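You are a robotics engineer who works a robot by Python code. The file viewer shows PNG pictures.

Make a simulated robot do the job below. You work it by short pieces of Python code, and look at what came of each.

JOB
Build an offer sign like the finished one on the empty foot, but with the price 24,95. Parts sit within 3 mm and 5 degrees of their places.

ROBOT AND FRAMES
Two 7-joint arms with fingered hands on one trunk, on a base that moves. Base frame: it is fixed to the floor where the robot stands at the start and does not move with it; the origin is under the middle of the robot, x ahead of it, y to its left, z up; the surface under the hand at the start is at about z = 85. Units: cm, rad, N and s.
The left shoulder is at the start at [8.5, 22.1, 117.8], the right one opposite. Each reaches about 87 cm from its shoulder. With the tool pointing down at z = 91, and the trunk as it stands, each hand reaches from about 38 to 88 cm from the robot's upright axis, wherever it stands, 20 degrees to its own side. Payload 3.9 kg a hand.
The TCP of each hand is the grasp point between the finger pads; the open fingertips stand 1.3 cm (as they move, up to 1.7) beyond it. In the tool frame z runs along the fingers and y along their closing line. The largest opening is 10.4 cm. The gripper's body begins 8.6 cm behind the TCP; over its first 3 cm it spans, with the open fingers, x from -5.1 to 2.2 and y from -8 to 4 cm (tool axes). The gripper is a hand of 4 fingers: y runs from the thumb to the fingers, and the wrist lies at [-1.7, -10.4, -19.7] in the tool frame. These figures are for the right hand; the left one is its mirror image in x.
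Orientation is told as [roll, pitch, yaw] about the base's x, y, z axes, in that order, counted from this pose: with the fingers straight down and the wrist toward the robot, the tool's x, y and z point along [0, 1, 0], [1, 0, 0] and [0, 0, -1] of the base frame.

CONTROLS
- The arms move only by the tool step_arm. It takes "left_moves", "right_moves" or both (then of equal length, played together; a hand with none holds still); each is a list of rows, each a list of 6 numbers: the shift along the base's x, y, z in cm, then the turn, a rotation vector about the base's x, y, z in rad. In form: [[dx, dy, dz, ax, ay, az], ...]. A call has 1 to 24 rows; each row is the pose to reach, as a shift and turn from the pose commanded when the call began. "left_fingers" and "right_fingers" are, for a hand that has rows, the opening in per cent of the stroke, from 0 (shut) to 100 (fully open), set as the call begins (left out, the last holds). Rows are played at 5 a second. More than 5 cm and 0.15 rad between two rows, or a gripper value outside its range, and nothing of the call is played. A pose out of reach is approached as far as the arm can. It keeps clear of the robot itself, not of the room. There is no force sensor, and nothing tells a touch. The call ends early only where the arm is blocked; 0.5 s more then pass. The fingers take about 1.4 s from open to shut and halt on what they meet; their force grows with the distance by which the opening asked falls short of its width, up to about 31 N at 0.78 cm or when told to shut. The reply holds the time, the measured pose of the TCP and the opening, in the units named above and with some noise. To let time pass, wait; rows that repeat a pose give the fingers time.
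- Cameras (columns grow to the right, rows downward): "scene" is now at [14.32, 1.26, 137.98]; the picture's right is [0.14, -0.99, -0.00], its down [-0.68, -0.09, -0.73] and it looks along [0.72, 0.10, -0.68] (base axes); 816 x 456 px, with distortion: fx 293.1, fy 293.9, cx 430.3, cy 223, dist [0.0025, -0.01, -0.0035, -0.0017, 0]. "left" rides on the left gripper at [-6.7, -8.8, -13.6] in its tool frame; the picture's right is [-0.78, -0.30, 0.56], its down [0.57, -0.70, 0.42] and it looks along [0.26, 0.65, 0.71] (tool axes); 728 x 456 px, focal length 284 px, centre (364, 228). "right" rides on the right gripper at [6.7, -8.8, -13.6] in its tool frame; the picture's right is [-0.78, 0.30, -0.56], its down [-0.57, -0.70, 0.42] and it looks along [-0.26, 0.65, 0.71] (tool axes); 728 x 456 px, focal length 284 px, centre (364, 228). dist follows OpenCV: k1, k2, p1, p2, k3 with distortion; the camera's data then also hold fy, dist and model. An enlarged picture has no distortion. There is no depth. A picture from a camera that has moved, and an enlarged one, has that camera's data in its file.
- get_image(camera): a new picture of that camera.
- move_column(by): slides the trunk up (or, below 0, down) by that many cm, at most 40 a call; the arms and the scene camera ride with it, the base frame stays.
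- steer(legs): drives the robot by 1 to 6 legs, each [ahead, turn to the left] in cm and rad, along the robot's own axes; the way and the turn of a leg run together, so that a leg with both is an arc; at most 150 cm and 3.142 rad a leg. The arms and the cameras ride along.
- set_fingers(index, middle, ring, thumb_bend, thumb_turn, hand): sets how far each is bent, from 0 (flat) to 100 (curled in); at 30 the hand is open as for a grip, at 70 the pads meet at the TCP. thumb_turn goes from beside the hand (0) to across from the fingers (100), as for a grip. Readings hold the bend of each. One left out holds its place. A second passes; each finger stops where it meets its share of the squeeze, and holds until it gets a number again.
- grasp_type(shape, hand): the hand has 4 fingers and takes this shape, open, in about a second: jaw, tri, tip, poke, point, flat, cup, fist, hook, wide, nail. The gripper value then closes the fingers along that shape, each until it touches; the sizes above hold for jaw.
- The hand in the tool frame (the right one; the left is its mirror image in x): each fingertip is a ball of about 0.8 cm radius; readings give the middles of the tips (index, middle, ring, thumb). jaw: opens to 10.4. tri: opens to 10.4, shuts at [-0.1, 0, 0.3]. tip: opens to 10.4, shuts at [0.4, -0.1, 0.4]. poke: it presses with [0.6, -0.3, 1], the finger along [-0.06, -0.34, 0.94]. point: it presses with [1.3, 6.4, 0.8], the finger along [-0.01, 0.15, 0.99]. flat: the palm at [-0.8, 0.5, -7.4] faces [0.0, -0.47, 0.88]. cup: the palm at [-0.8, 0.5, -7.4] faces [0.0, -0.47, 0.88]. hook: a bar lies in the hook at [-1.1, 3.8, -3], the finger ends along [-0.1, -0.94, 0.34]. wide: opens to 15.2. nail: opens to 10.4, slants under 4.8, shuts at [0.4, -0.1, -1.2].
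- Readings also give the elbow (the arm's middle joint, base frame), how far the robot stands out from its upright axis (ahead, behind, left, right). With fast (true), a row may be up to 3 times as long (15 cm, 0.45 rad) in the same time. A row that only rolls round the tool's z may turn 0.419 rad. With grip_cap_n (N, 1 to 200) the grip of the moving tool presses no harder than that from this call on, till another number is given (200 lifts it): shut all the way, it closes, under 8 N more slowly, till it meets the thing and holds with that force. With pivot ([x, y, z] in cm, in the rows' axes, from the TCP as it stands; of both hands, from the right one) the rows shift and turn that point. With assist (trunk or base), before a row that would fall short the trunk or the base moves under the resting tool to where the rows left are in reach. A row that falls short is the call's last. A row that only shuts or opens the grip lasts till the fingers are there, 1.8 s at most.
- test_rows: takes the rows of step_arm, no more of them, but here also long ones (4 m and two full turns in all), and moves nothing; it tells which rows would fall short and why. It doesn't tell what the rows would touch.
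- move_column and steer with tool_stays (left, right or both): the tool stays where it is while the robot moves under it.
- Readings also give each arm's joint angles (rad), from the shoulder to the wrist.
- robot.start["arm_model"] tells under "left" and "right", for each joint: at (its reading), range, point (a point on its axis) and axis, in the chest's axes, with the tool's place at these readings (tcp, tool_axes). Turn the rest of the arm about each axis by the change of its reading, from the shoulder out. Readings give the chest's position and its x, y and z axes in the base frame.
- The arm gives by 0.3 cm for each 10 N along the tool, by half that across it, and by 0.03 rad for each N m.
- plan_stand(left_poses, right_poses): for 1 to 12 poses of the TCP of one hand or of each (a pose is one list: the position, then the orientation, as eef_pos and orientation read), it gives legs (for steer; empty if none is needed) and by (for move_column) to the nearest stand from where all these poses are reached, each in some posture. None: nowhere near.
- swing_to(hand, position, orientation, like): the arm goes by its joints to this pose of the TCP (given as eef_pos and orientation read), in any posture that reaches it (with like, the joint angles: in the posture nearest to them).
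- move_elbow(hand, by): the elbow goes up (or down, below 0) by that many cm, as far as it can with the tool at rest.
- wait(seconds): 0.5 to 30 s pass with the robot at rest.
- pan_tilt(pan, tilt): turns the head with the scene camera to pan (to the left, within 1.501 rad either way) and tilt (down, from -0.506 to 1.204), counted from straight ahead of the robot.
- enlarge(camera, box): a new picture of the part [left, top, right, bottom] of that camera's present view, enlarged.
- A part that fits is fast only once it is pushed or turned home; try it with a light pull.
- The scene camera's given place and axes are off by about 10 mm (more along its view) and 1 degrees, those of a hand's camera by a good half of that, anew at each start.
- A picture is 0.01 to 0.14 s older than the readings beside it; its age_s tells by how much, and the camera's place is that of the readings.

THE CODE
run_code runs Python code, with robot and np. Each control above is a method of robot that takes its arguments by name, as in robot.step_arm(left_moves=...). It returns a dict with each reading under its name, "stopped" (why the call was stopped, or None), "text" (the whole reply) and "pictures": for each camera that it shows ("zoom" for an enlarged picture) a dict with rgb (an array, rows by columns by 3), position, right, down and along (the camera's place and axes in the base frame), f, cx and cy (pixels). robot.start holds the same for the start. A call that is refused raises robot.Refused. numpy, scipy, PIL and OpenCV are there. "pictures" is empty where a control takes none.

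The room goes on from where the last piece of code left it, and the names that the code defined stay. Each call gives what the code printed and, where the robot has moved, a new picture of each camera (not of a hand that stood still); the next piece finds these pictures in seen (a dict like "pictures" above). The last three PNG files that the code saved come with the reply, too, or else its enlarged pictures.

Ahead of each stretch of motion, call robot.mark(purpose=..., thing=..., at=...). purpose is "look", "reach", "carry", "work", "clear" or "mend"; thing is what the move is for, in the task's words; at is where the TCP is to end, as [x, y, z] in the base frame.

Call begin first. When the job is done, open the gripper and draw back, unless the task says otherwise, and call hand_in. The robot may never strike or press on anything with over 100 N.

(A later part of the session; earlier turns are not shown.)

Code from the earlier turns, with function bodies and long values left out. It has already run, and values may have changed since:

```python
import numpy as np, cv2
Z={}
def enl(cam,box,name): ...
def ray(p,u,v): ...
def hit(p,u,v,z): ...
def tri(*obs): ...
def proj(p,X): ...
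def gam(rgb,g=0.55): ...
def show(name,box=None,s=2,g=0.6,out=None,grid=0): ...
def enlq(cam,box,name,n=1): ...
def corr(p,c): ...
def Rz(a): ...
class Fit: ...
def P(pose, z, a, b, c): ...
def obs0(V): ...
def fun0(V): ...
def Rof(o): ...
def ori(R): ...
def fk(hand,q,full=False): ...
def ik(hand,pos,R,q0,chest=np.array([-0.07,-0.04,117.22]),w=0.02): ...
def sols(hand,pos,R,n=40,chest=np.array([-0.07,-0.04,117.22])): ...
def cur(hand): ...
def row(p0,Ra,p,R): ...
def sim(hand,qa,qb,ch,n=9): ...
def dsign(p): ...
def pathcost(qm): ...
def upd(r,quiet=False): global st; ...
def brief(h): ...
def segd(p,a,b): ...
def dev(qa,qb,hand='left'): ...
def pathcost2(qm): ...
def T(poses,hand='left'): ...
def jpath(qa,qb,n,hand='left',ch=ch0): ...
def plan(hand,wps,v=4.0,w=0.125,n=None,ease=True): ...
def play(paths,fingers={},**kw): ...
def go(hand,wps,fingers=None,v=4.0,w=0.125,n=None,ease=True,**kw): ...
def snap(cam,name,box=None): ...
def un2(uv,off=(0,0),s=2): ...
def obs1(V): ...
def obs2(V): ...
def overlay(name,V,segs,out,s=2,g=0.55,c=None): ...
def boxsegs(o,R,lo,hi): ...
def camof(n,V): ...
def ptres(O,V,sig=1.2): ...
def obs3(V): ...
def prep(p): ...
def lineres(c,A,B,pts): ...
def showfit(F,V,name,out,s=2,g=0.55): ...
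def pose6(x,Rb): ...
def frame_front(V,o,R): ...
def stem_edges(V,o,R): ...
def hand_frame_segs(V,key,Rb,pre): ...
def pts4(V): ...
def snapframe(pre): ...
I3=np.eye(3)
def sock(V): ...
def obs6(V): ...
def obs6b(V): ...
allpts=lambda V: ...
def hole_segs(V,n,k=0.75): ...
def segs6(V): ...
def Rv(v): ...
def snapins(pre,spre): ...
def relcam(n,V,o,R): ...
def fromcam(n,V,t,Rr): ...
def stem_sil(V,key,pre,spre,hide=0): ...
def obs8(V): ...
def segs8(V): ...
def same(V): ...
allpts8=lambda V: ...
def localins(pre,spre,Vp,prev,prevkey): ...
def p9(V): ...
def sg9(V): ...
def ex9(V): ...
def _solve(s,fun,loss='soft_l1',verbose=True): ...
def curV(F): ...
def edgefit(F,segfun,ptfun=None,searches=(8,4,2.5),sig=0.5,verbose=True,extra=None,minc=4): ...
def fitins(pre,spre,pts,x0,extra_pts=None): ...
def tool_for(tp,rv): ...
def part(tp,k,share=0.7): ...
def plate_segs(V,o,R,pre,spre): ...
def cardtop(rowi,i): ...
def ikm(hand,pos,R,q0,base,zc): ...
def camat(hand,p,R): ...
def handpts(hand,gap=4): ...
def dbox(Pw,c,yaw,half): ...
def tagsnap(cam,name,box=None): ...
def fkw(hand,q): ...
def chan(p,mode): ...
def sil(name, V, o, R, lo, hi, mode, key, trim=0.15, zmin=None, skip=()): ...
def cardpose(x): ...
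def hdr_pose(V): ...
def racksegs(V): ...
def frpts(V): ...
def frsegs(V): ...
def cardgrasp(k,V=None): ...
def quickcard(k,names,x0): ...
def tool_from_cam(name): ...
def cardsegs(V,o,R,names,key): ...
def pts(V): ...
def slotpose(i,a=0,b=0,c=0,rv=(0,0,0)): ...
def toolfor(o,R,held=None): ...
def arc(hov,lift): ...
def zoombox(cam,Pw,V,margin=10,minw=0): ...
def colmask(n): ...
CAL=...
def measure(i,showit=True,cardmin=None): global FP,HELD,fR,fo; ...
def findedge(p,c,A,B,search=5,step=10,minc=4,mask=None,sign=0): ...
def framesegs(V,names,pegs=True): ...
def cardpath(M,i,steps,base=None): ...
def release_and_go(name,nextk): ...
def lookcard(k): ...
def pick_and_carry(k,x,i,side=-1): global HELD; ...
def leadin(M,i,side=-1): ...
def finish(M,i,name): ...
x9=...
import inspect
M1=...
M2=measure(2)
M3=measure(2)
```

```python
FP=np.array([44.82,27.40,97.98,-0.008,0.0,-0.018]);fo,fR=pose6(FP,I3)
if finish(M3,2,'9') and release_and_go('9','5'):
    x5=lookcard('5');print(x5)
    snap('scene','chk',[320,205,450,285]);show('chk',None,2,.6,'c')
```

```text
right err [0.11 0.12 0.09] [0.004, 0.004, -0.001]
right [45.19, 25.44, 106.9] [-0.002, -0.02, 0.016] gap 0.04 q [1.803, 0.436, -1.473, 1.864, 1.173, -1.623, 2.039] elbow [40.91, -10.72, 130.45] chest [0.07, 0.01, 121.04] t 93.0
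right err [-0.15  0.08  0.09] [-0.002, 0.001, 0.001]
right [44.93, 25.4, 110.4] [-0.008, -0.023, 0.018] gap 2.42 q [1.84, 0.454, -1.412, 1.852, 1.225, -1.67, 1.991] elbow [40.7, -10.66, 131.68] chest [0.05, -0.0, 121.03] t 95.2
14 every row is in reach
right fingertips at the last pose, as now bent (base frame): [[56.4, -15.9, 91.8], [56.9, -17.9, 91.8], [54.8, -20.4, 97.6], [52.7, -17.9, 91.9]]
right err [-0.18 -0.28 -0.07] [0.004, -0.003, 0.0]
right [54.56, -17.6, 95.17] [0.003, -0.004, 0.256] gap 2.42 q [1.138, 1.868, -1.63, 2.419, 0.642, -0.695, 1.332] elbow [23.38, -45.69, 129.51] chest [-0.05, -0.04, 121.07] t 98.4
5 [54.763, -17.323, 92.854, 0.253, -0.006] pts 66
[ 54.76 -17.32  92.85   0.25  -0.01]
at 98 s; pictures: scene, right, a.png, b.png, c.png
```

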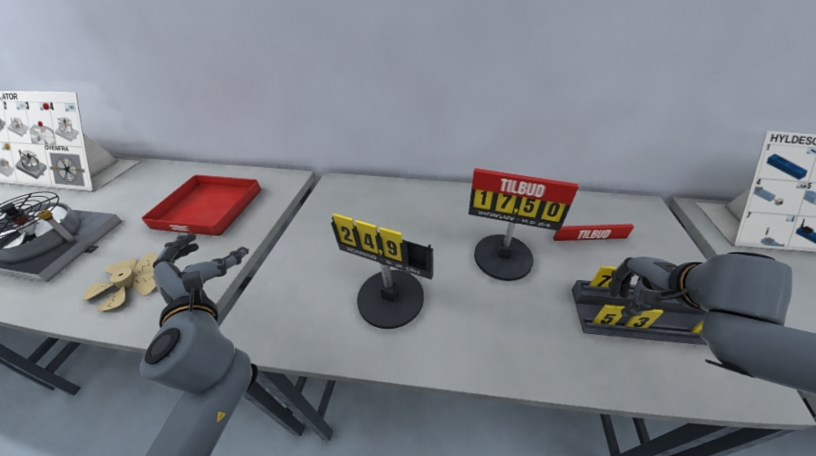

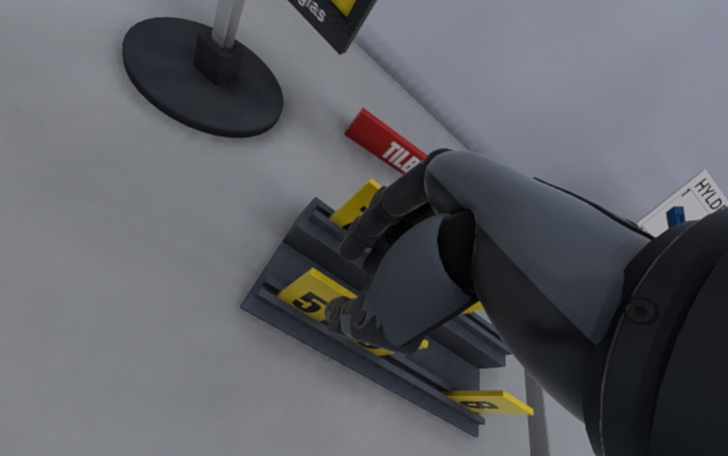

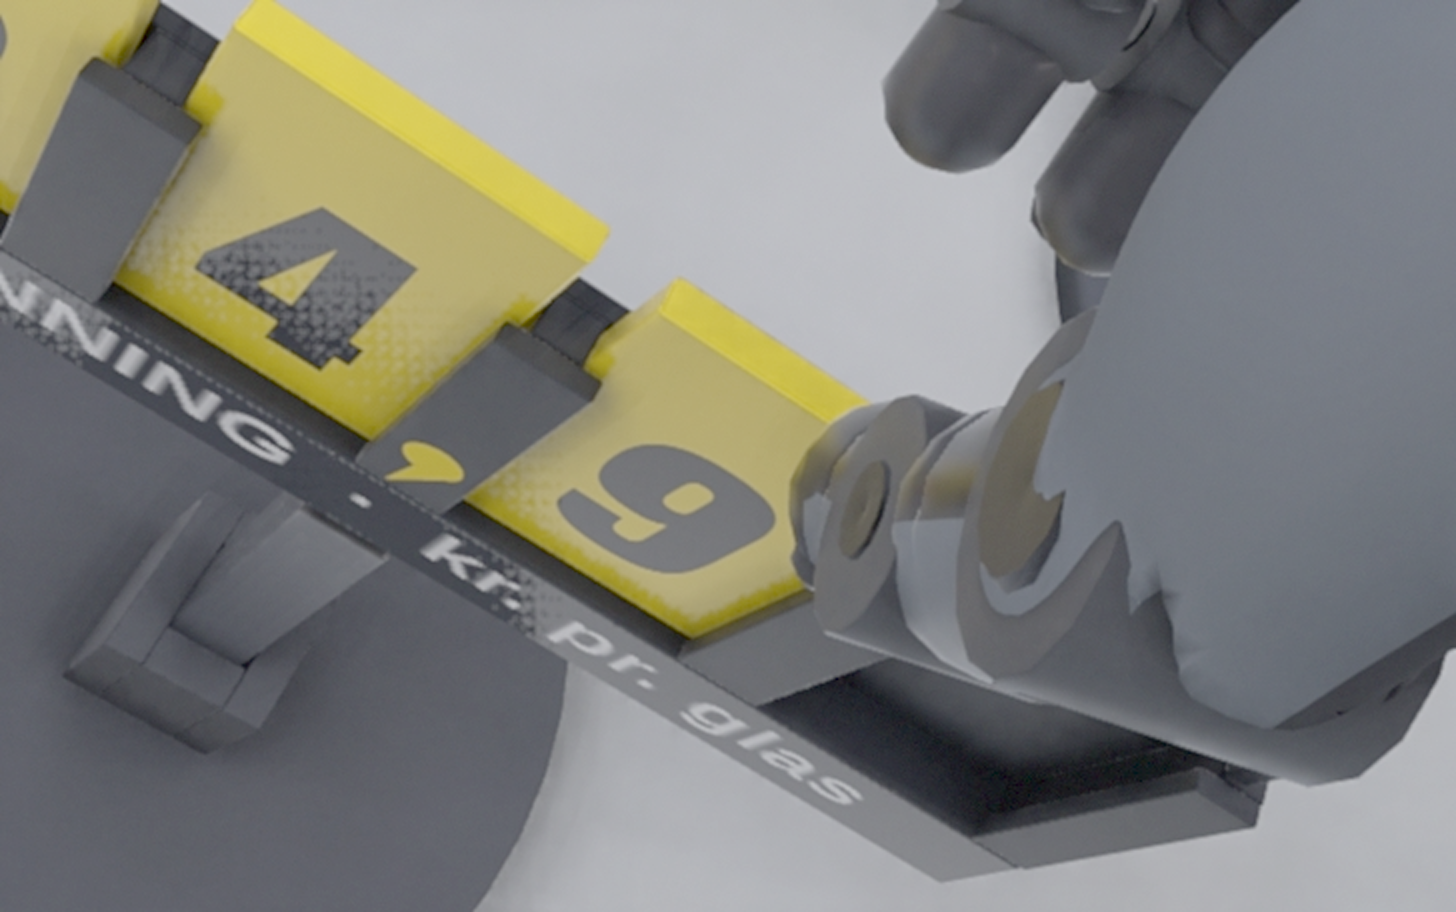

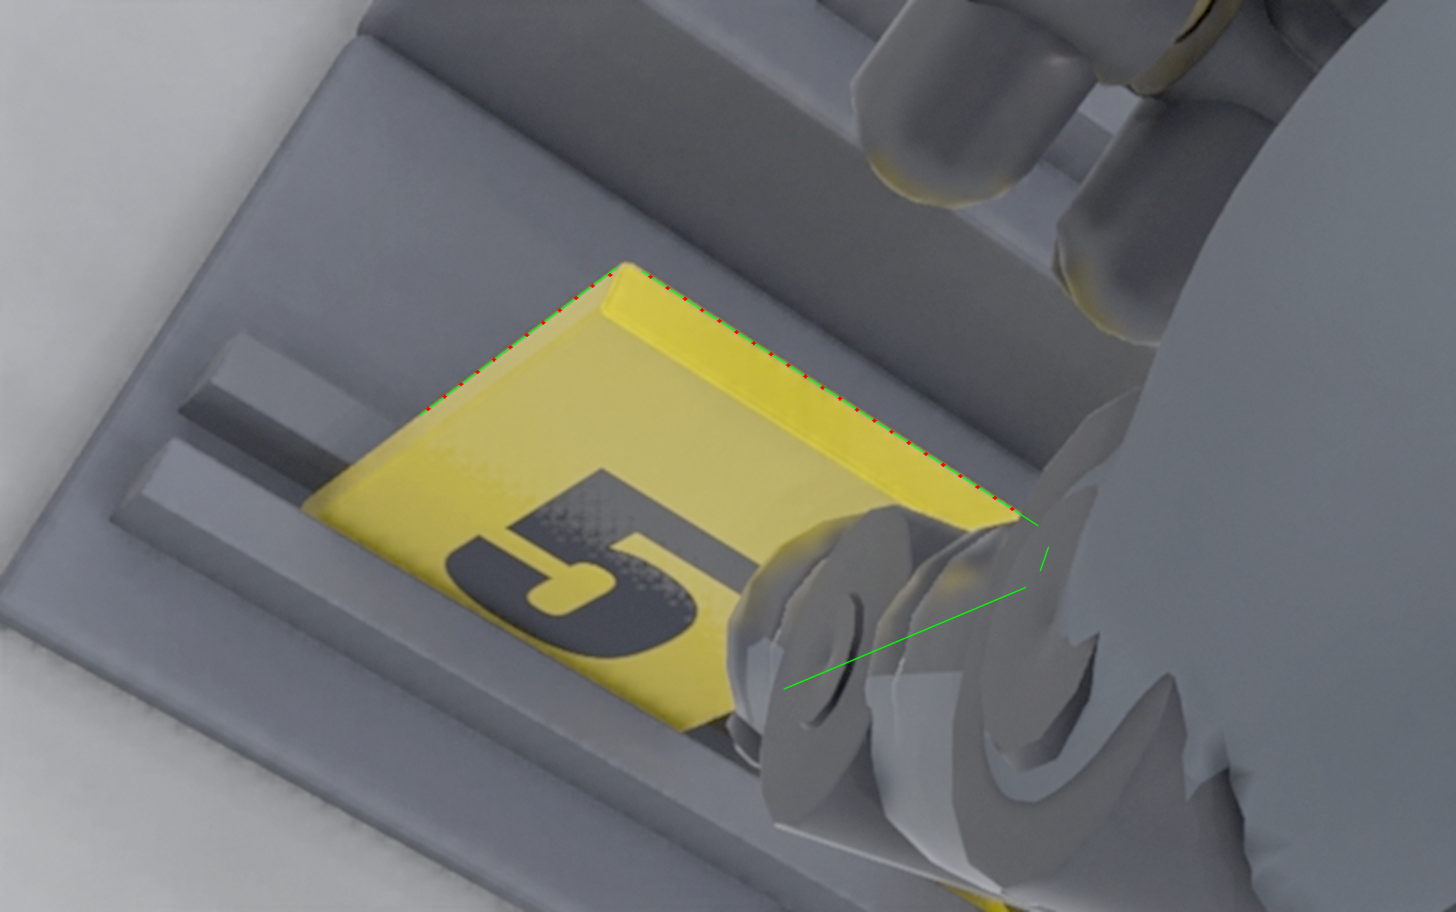

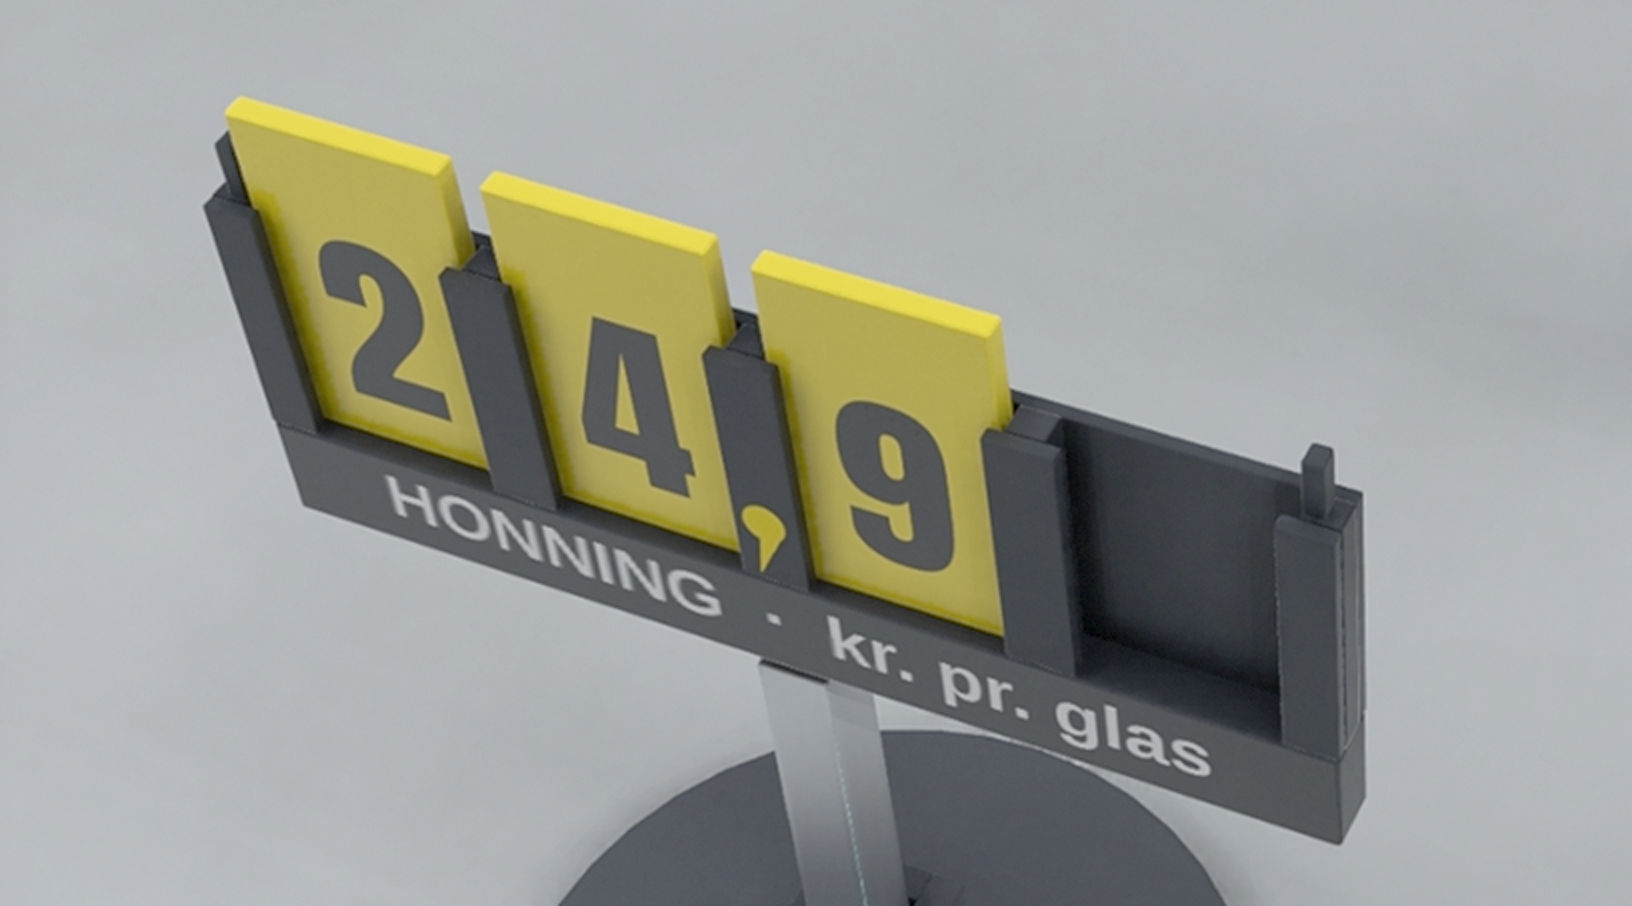

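```python
if pick_and_carry('5',x5,3,side=1): M1=measure(3)
```

```text
right err [ 0.12 -0.14  0.01] [0.002, -0.004, 0.0]
right [54.88, -17.46, 92.16] [0.001, -0.004, 0.256] gap 2.42 q [1.072, 1.798, -1.651, 2.361, 0.51, -0.67, 1.422] elbow [25.22, -45.55, 128.12] chest [-0.02, -0.01, 121.07] t 99.4
right err [ 0.14 -0.1   0.05] [0.002, -0.005, 0.0]
right [54.9, -17.42, 92.2] [0.001, -0.005, 0.256] gap 0.01 q [1.07, 1.799, -1.651, 2.361, 0.506, -0.67, 1.424] elbow [25.22, -45.55, 128.12] chest [-0.02, 0.01, 121.06] t 101.1
[[0.74, 0.59, 0.37], [-1.11, 0.59, 0.28], [-3.05, -0.73, -5.91], [-0.04, -0.97, 0.23]]
in grip [ 54.61 -17.45  85.73  -0.01  -0.03   0.25] 25
14 every row is in reach
right fingertips at the last pose, as now bent (base frame): [[45.4, 20.7, 106.5], [45.5, 18.9, 106.6], [43.9, 16.9, 112.7], [43.9, 19.9, 106.6]]
right err [ 0.08 -0.08  0.11] [-0.0, -0.003, -0.003]
right [44.76, 20.05, 113.91] [0.109, -0.076, 0.046] gap 0.01 q [1.85, 0.726, -1.388, 2.147, 1.19, -1.602, 2.059] elbow [41.39, -18.28, 134.04] chest [-0.03, -0.06, 121.04] t 104.6
card in slot [0.105, 0.296, 1.95] rot [0.101, -0.03, 0.07] | frame [44.805, 27.453, 97.945, -0.02, 0.0, -0.024] | rms 0.79 | held [-0.15 -0.51  6.43] [-0.03  0.04 -0.01]
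at 105 s; pictures: scene, right, c.png, a.png, b.png
```

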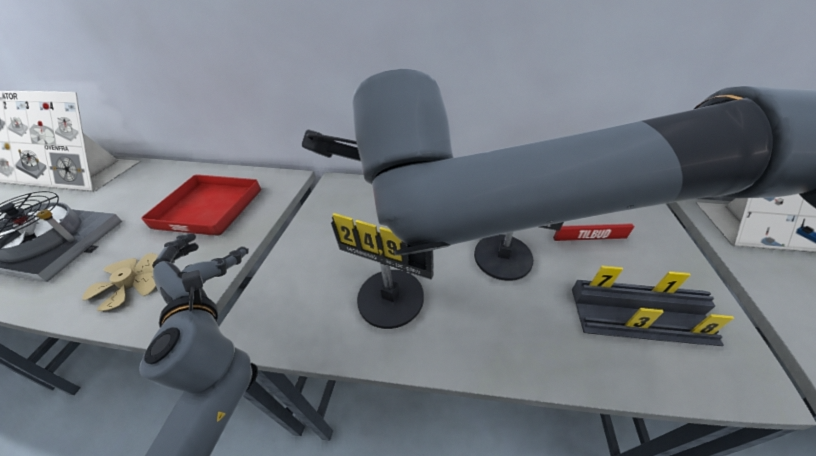

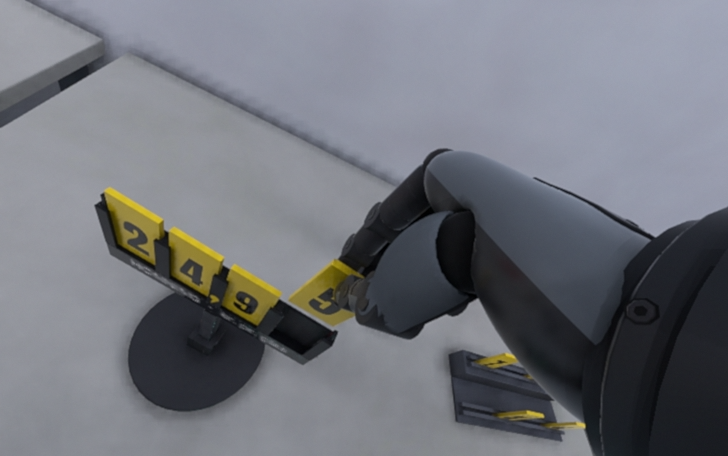

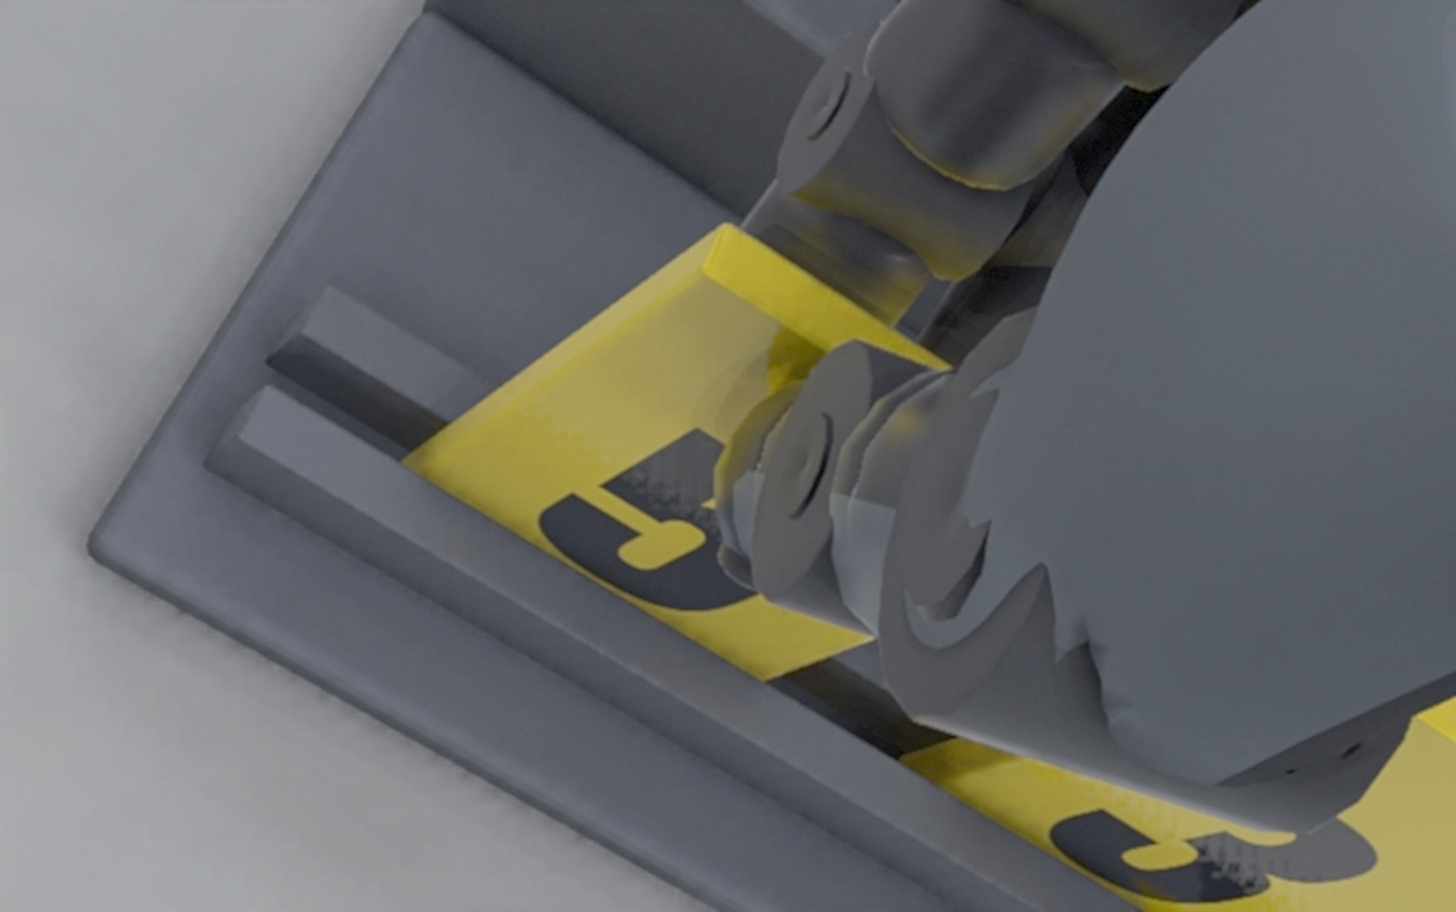

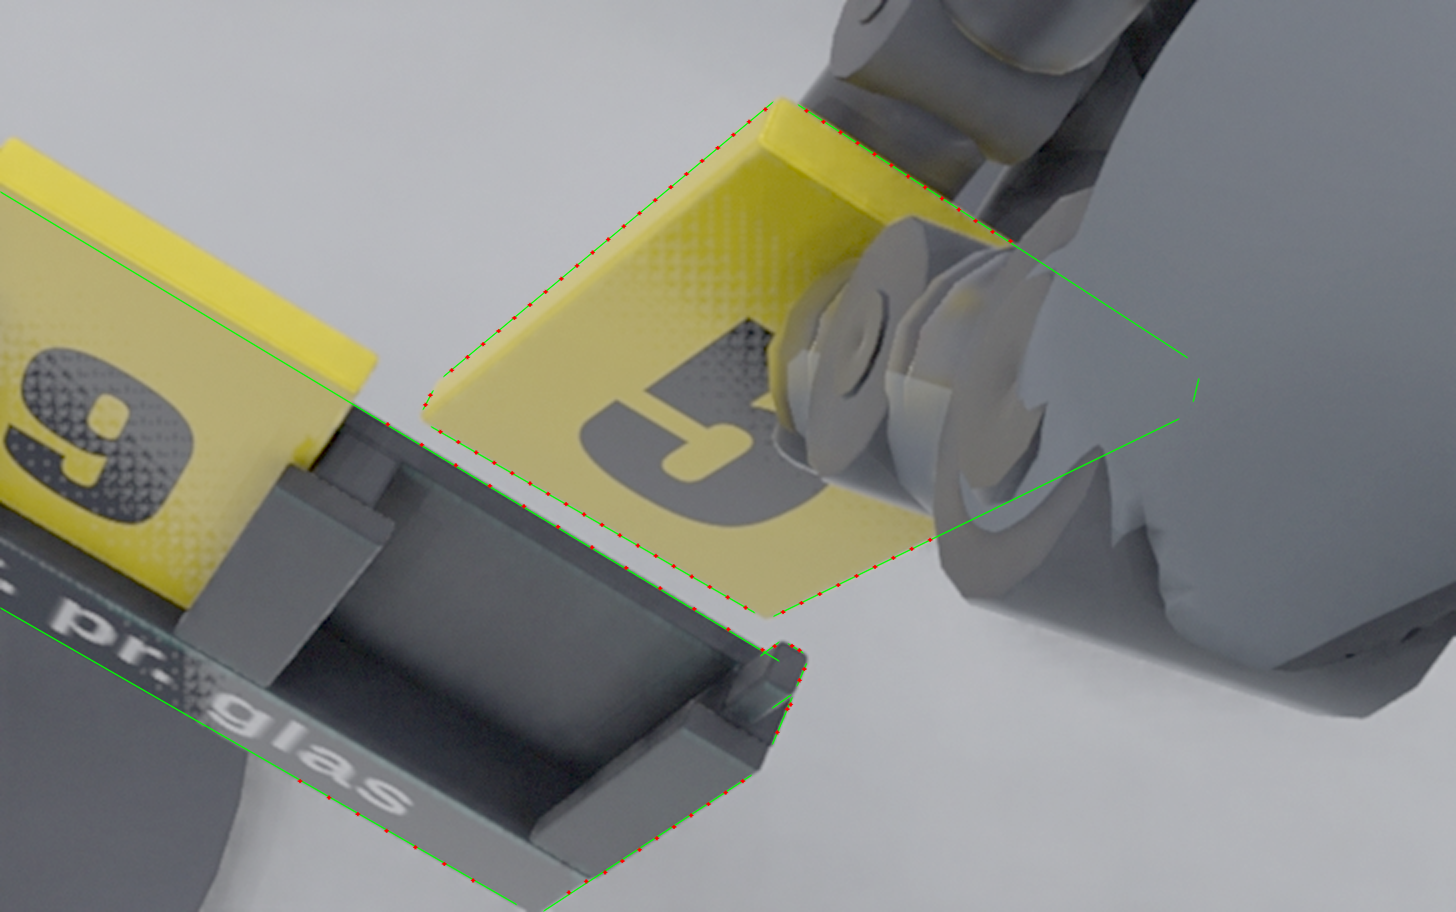

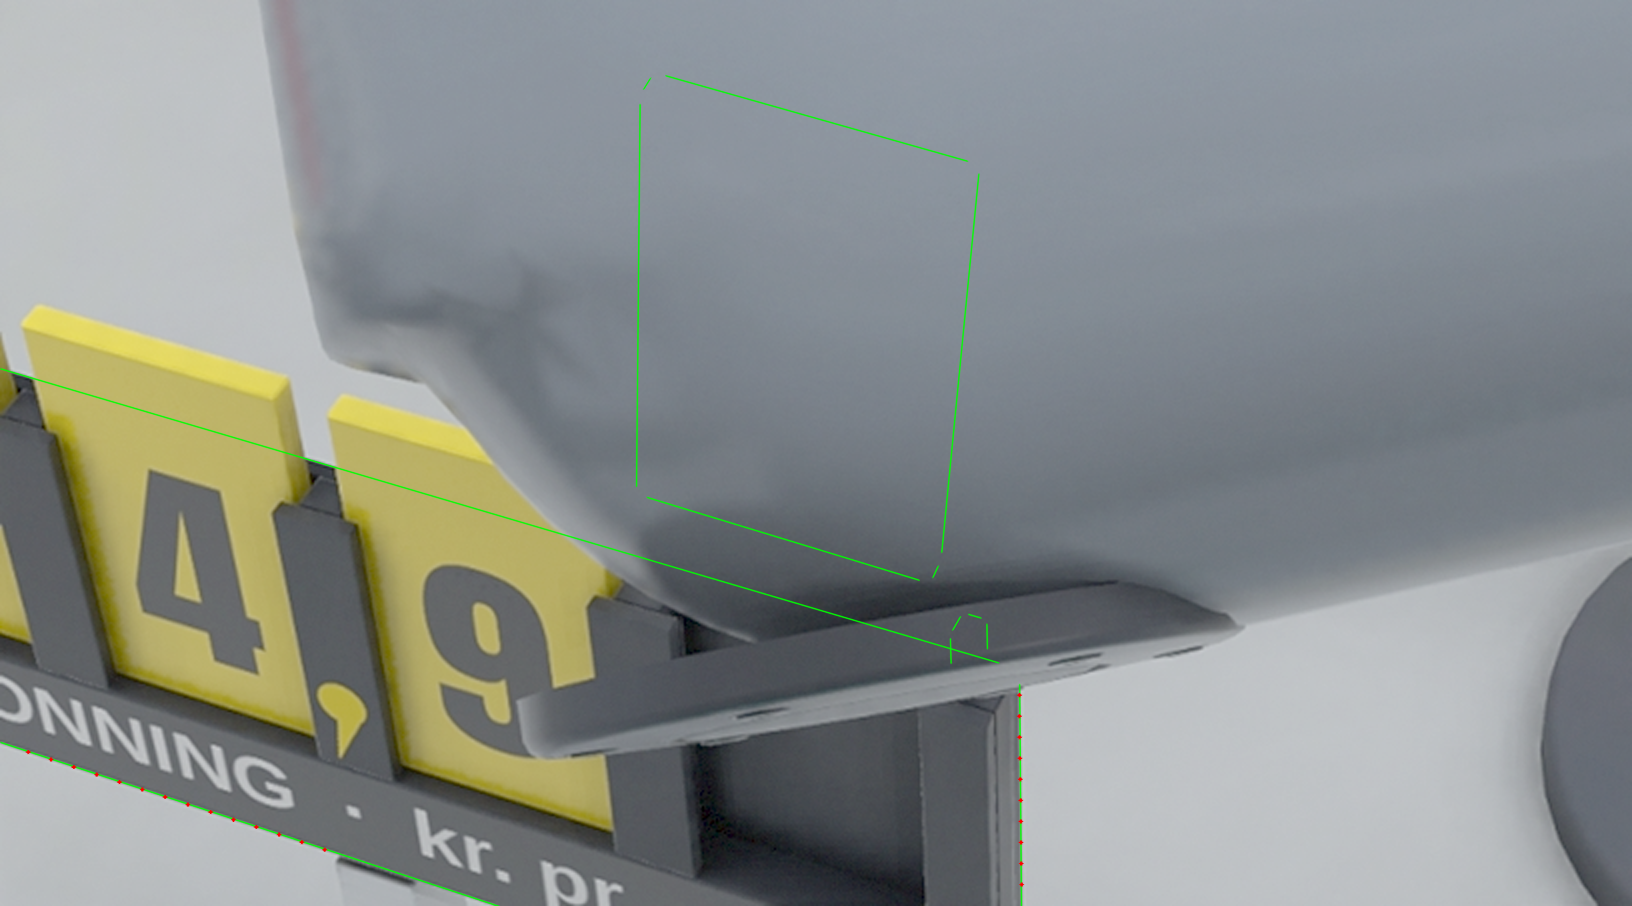

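```python
snap('left','l0');show('l0',None,1.5,.6,'a')
print(proj(corr(Z['l0'],CAL['left']),np.array([slotpose(3)[0],slotpose(0)[0]])))
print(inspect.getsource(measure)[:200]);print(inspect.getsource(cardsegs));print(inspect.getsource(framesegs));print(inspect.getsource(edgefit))
```

```text
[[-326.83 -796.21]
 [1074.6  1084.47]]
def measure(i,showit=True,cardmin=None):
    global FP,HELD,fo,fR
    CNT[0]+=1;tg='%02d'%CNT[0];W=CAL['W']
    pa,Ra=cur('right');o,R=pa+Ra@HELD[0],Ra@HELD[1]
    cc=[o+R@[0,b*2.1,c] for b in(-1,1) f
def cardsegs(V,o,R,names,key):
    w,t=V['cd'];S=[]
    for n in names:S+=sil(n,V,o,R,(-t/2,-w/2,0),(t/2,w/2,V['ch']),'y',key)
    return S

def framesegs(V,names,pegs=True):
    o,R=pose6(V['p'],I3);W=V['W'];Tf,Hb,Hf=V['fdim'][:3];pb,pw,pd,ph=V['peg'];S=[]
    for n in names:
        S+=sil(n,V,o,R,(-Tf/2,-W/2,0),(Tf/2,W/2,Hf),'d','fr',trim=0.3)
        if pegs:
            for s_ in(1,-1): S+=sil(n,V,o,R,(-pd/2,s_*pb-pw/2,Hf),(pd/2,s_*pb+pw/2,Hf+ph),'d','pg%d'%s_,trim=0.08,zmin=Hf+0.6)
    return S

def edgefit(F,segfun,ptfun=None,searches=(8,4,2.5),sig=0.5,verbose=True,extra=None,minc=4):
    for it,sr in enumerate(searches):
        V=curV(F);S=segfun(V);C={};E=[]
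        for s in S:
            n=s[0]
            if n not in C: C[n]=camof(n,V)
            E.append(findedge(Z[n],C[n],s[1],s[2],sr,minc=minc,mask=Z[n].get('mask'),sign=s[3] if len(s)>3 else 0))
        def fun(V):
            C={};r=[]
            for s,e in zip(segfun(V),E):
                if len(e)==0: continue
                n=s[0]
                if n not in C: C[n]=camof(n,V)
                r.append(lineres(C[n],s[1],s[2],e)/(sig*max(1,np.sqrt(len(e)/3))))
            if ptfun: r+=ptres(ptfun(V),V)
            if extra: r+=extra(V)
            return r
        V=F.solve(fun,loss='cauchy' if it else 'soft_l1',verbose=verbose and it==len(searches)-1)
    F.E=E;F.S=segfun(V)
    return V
at 105 s; pictures: a.png
```

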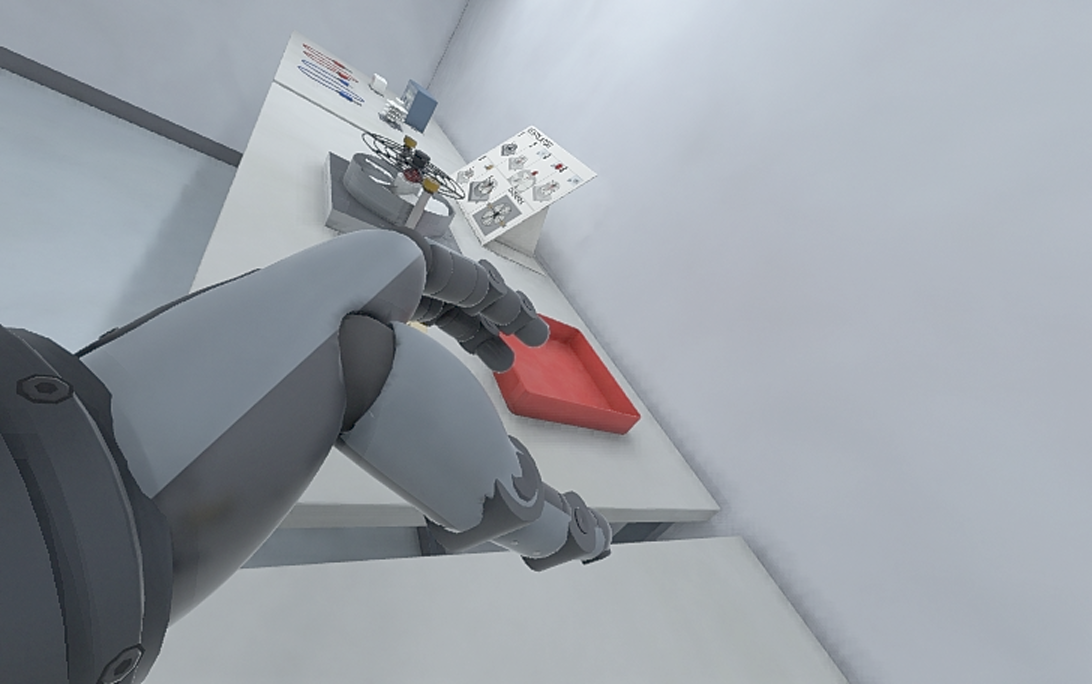

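```python
robot.mark(purpose='work',thing='digit 5 into the last slot',at=[float(a) for a in toolfor(*slotpose(3,0,0,-4.9))[0]])
play({'right':cardpath(M1,3,[(-0.15,0.45,1.1,0.12),(-0.2,0.52,0.35,0.12),(-0.22,0.53,-0.04,0.12)])});M2=measure(3)
```

```text
right err [ 0.06 -0.09  0.14] [-0.001, -0.001, -0.001]
right [44.6, 20.12, 111.93] [0.128, -0.042, -0.021] gap 0.01 q [1.831, 0.703, -1.414, 2.142, 1.197, -1.604, 2.145] elbow [41.71, -18.14, 133.82] chest [-0.05, -0.09, 121.06] t 105.5
card in slot [-0.436, 0.521, 0.035] rot [0.116, 0.021, -0.003] | frame [44.819, 27.434, 98.019, -0.021, -0.002, -0.024] | rms 0.66 | held [-0.11 -0.6   6.38] [-0.03  0.06 -0.01]
at 106 s; pictures: scene, right, a.png, b.png
```

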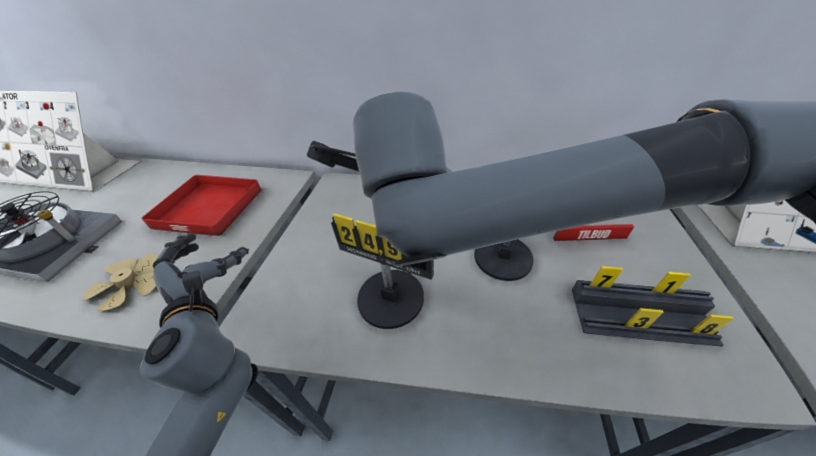

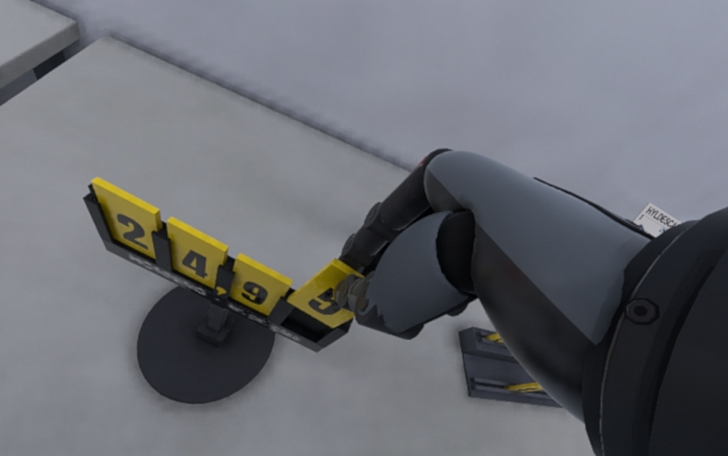

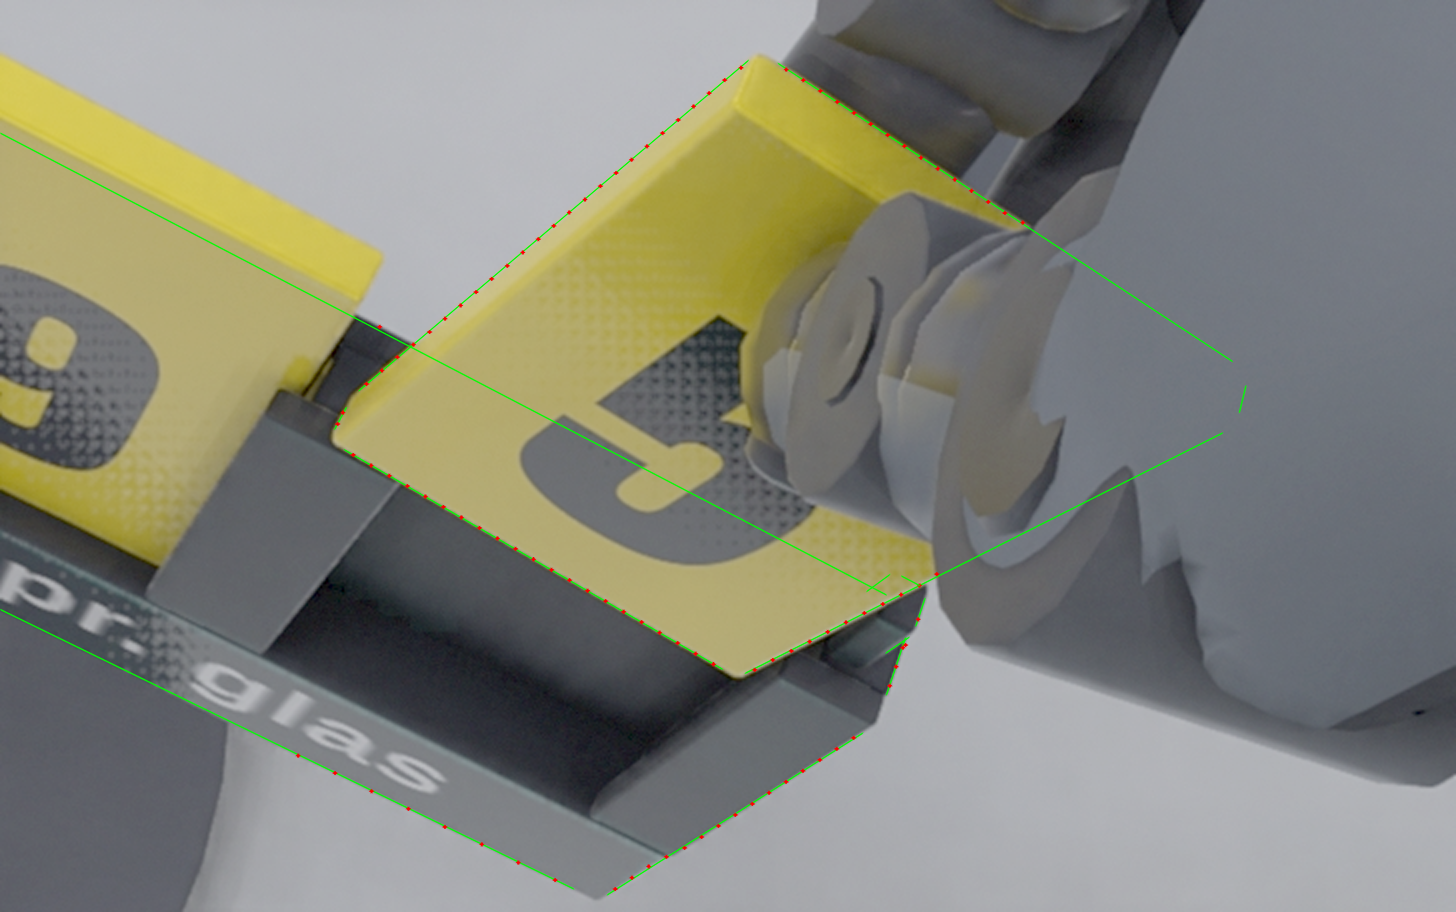

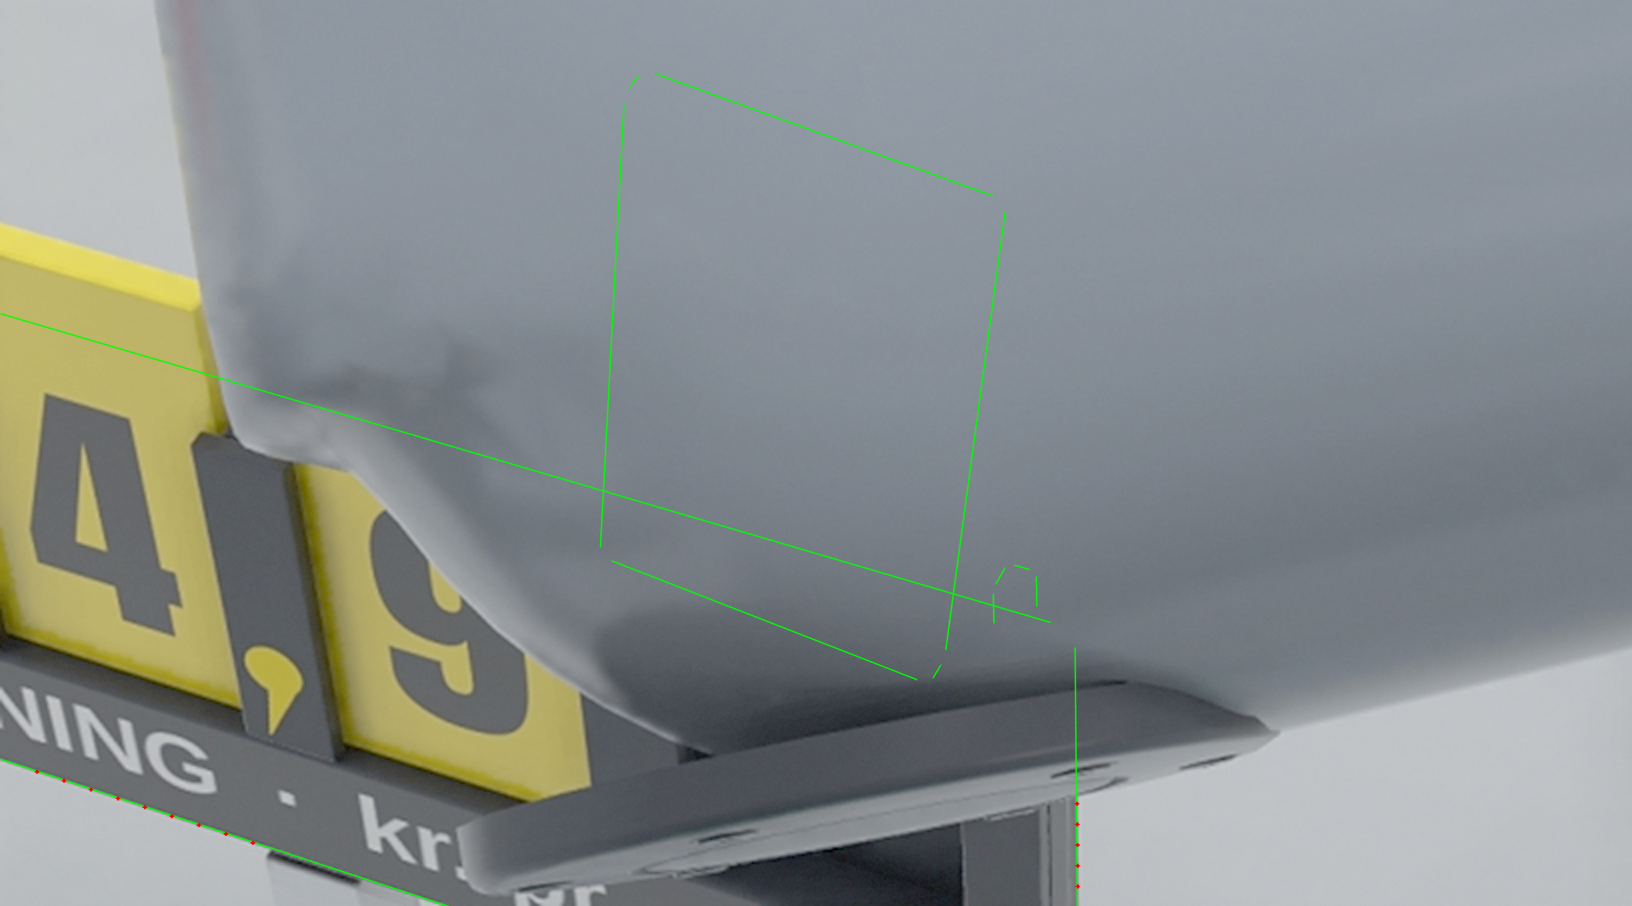

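```python
steps=[(-0.08,0.52,-0.07,0.12),(0.13,0.44,-0.08,0.12),(0.14,0.2,-0.08,0.11),(0.13,0.02,-0.11,0.07),(0.11,-0.06,-0.23,0.03),(0.07,-0.05,-0.65,0)]
play({'right':cardpath(M2,3,steps)});M3=measure(3)
```

```text
right err [-0.01 -0.    0.43] [-0.0, -0.003, -0.004]
right [44.91, 20.33, 111.57] [0.013, -0.064, -0.015] gap 0.01 q [1.866, 0.63, -1.436, 2.061, 1.236, -1.669, 2.079] elbow [40.92, -15.7, 133.63] chest [-0.25, -0.05, 121.08] t 107.1
card in slot [0.005, 0.674, 0.029] rot [-0.008, -0.003, -0.006] | frame [44.709, 27.009, 98.008, 0.008, -0.002, -0.019] | rms 0.77 | held [ 0.01 -0.63  6.29] [-0.01  0.06 -0.01]
at 107 s; pictures: scene, right, a.png, b.png
```

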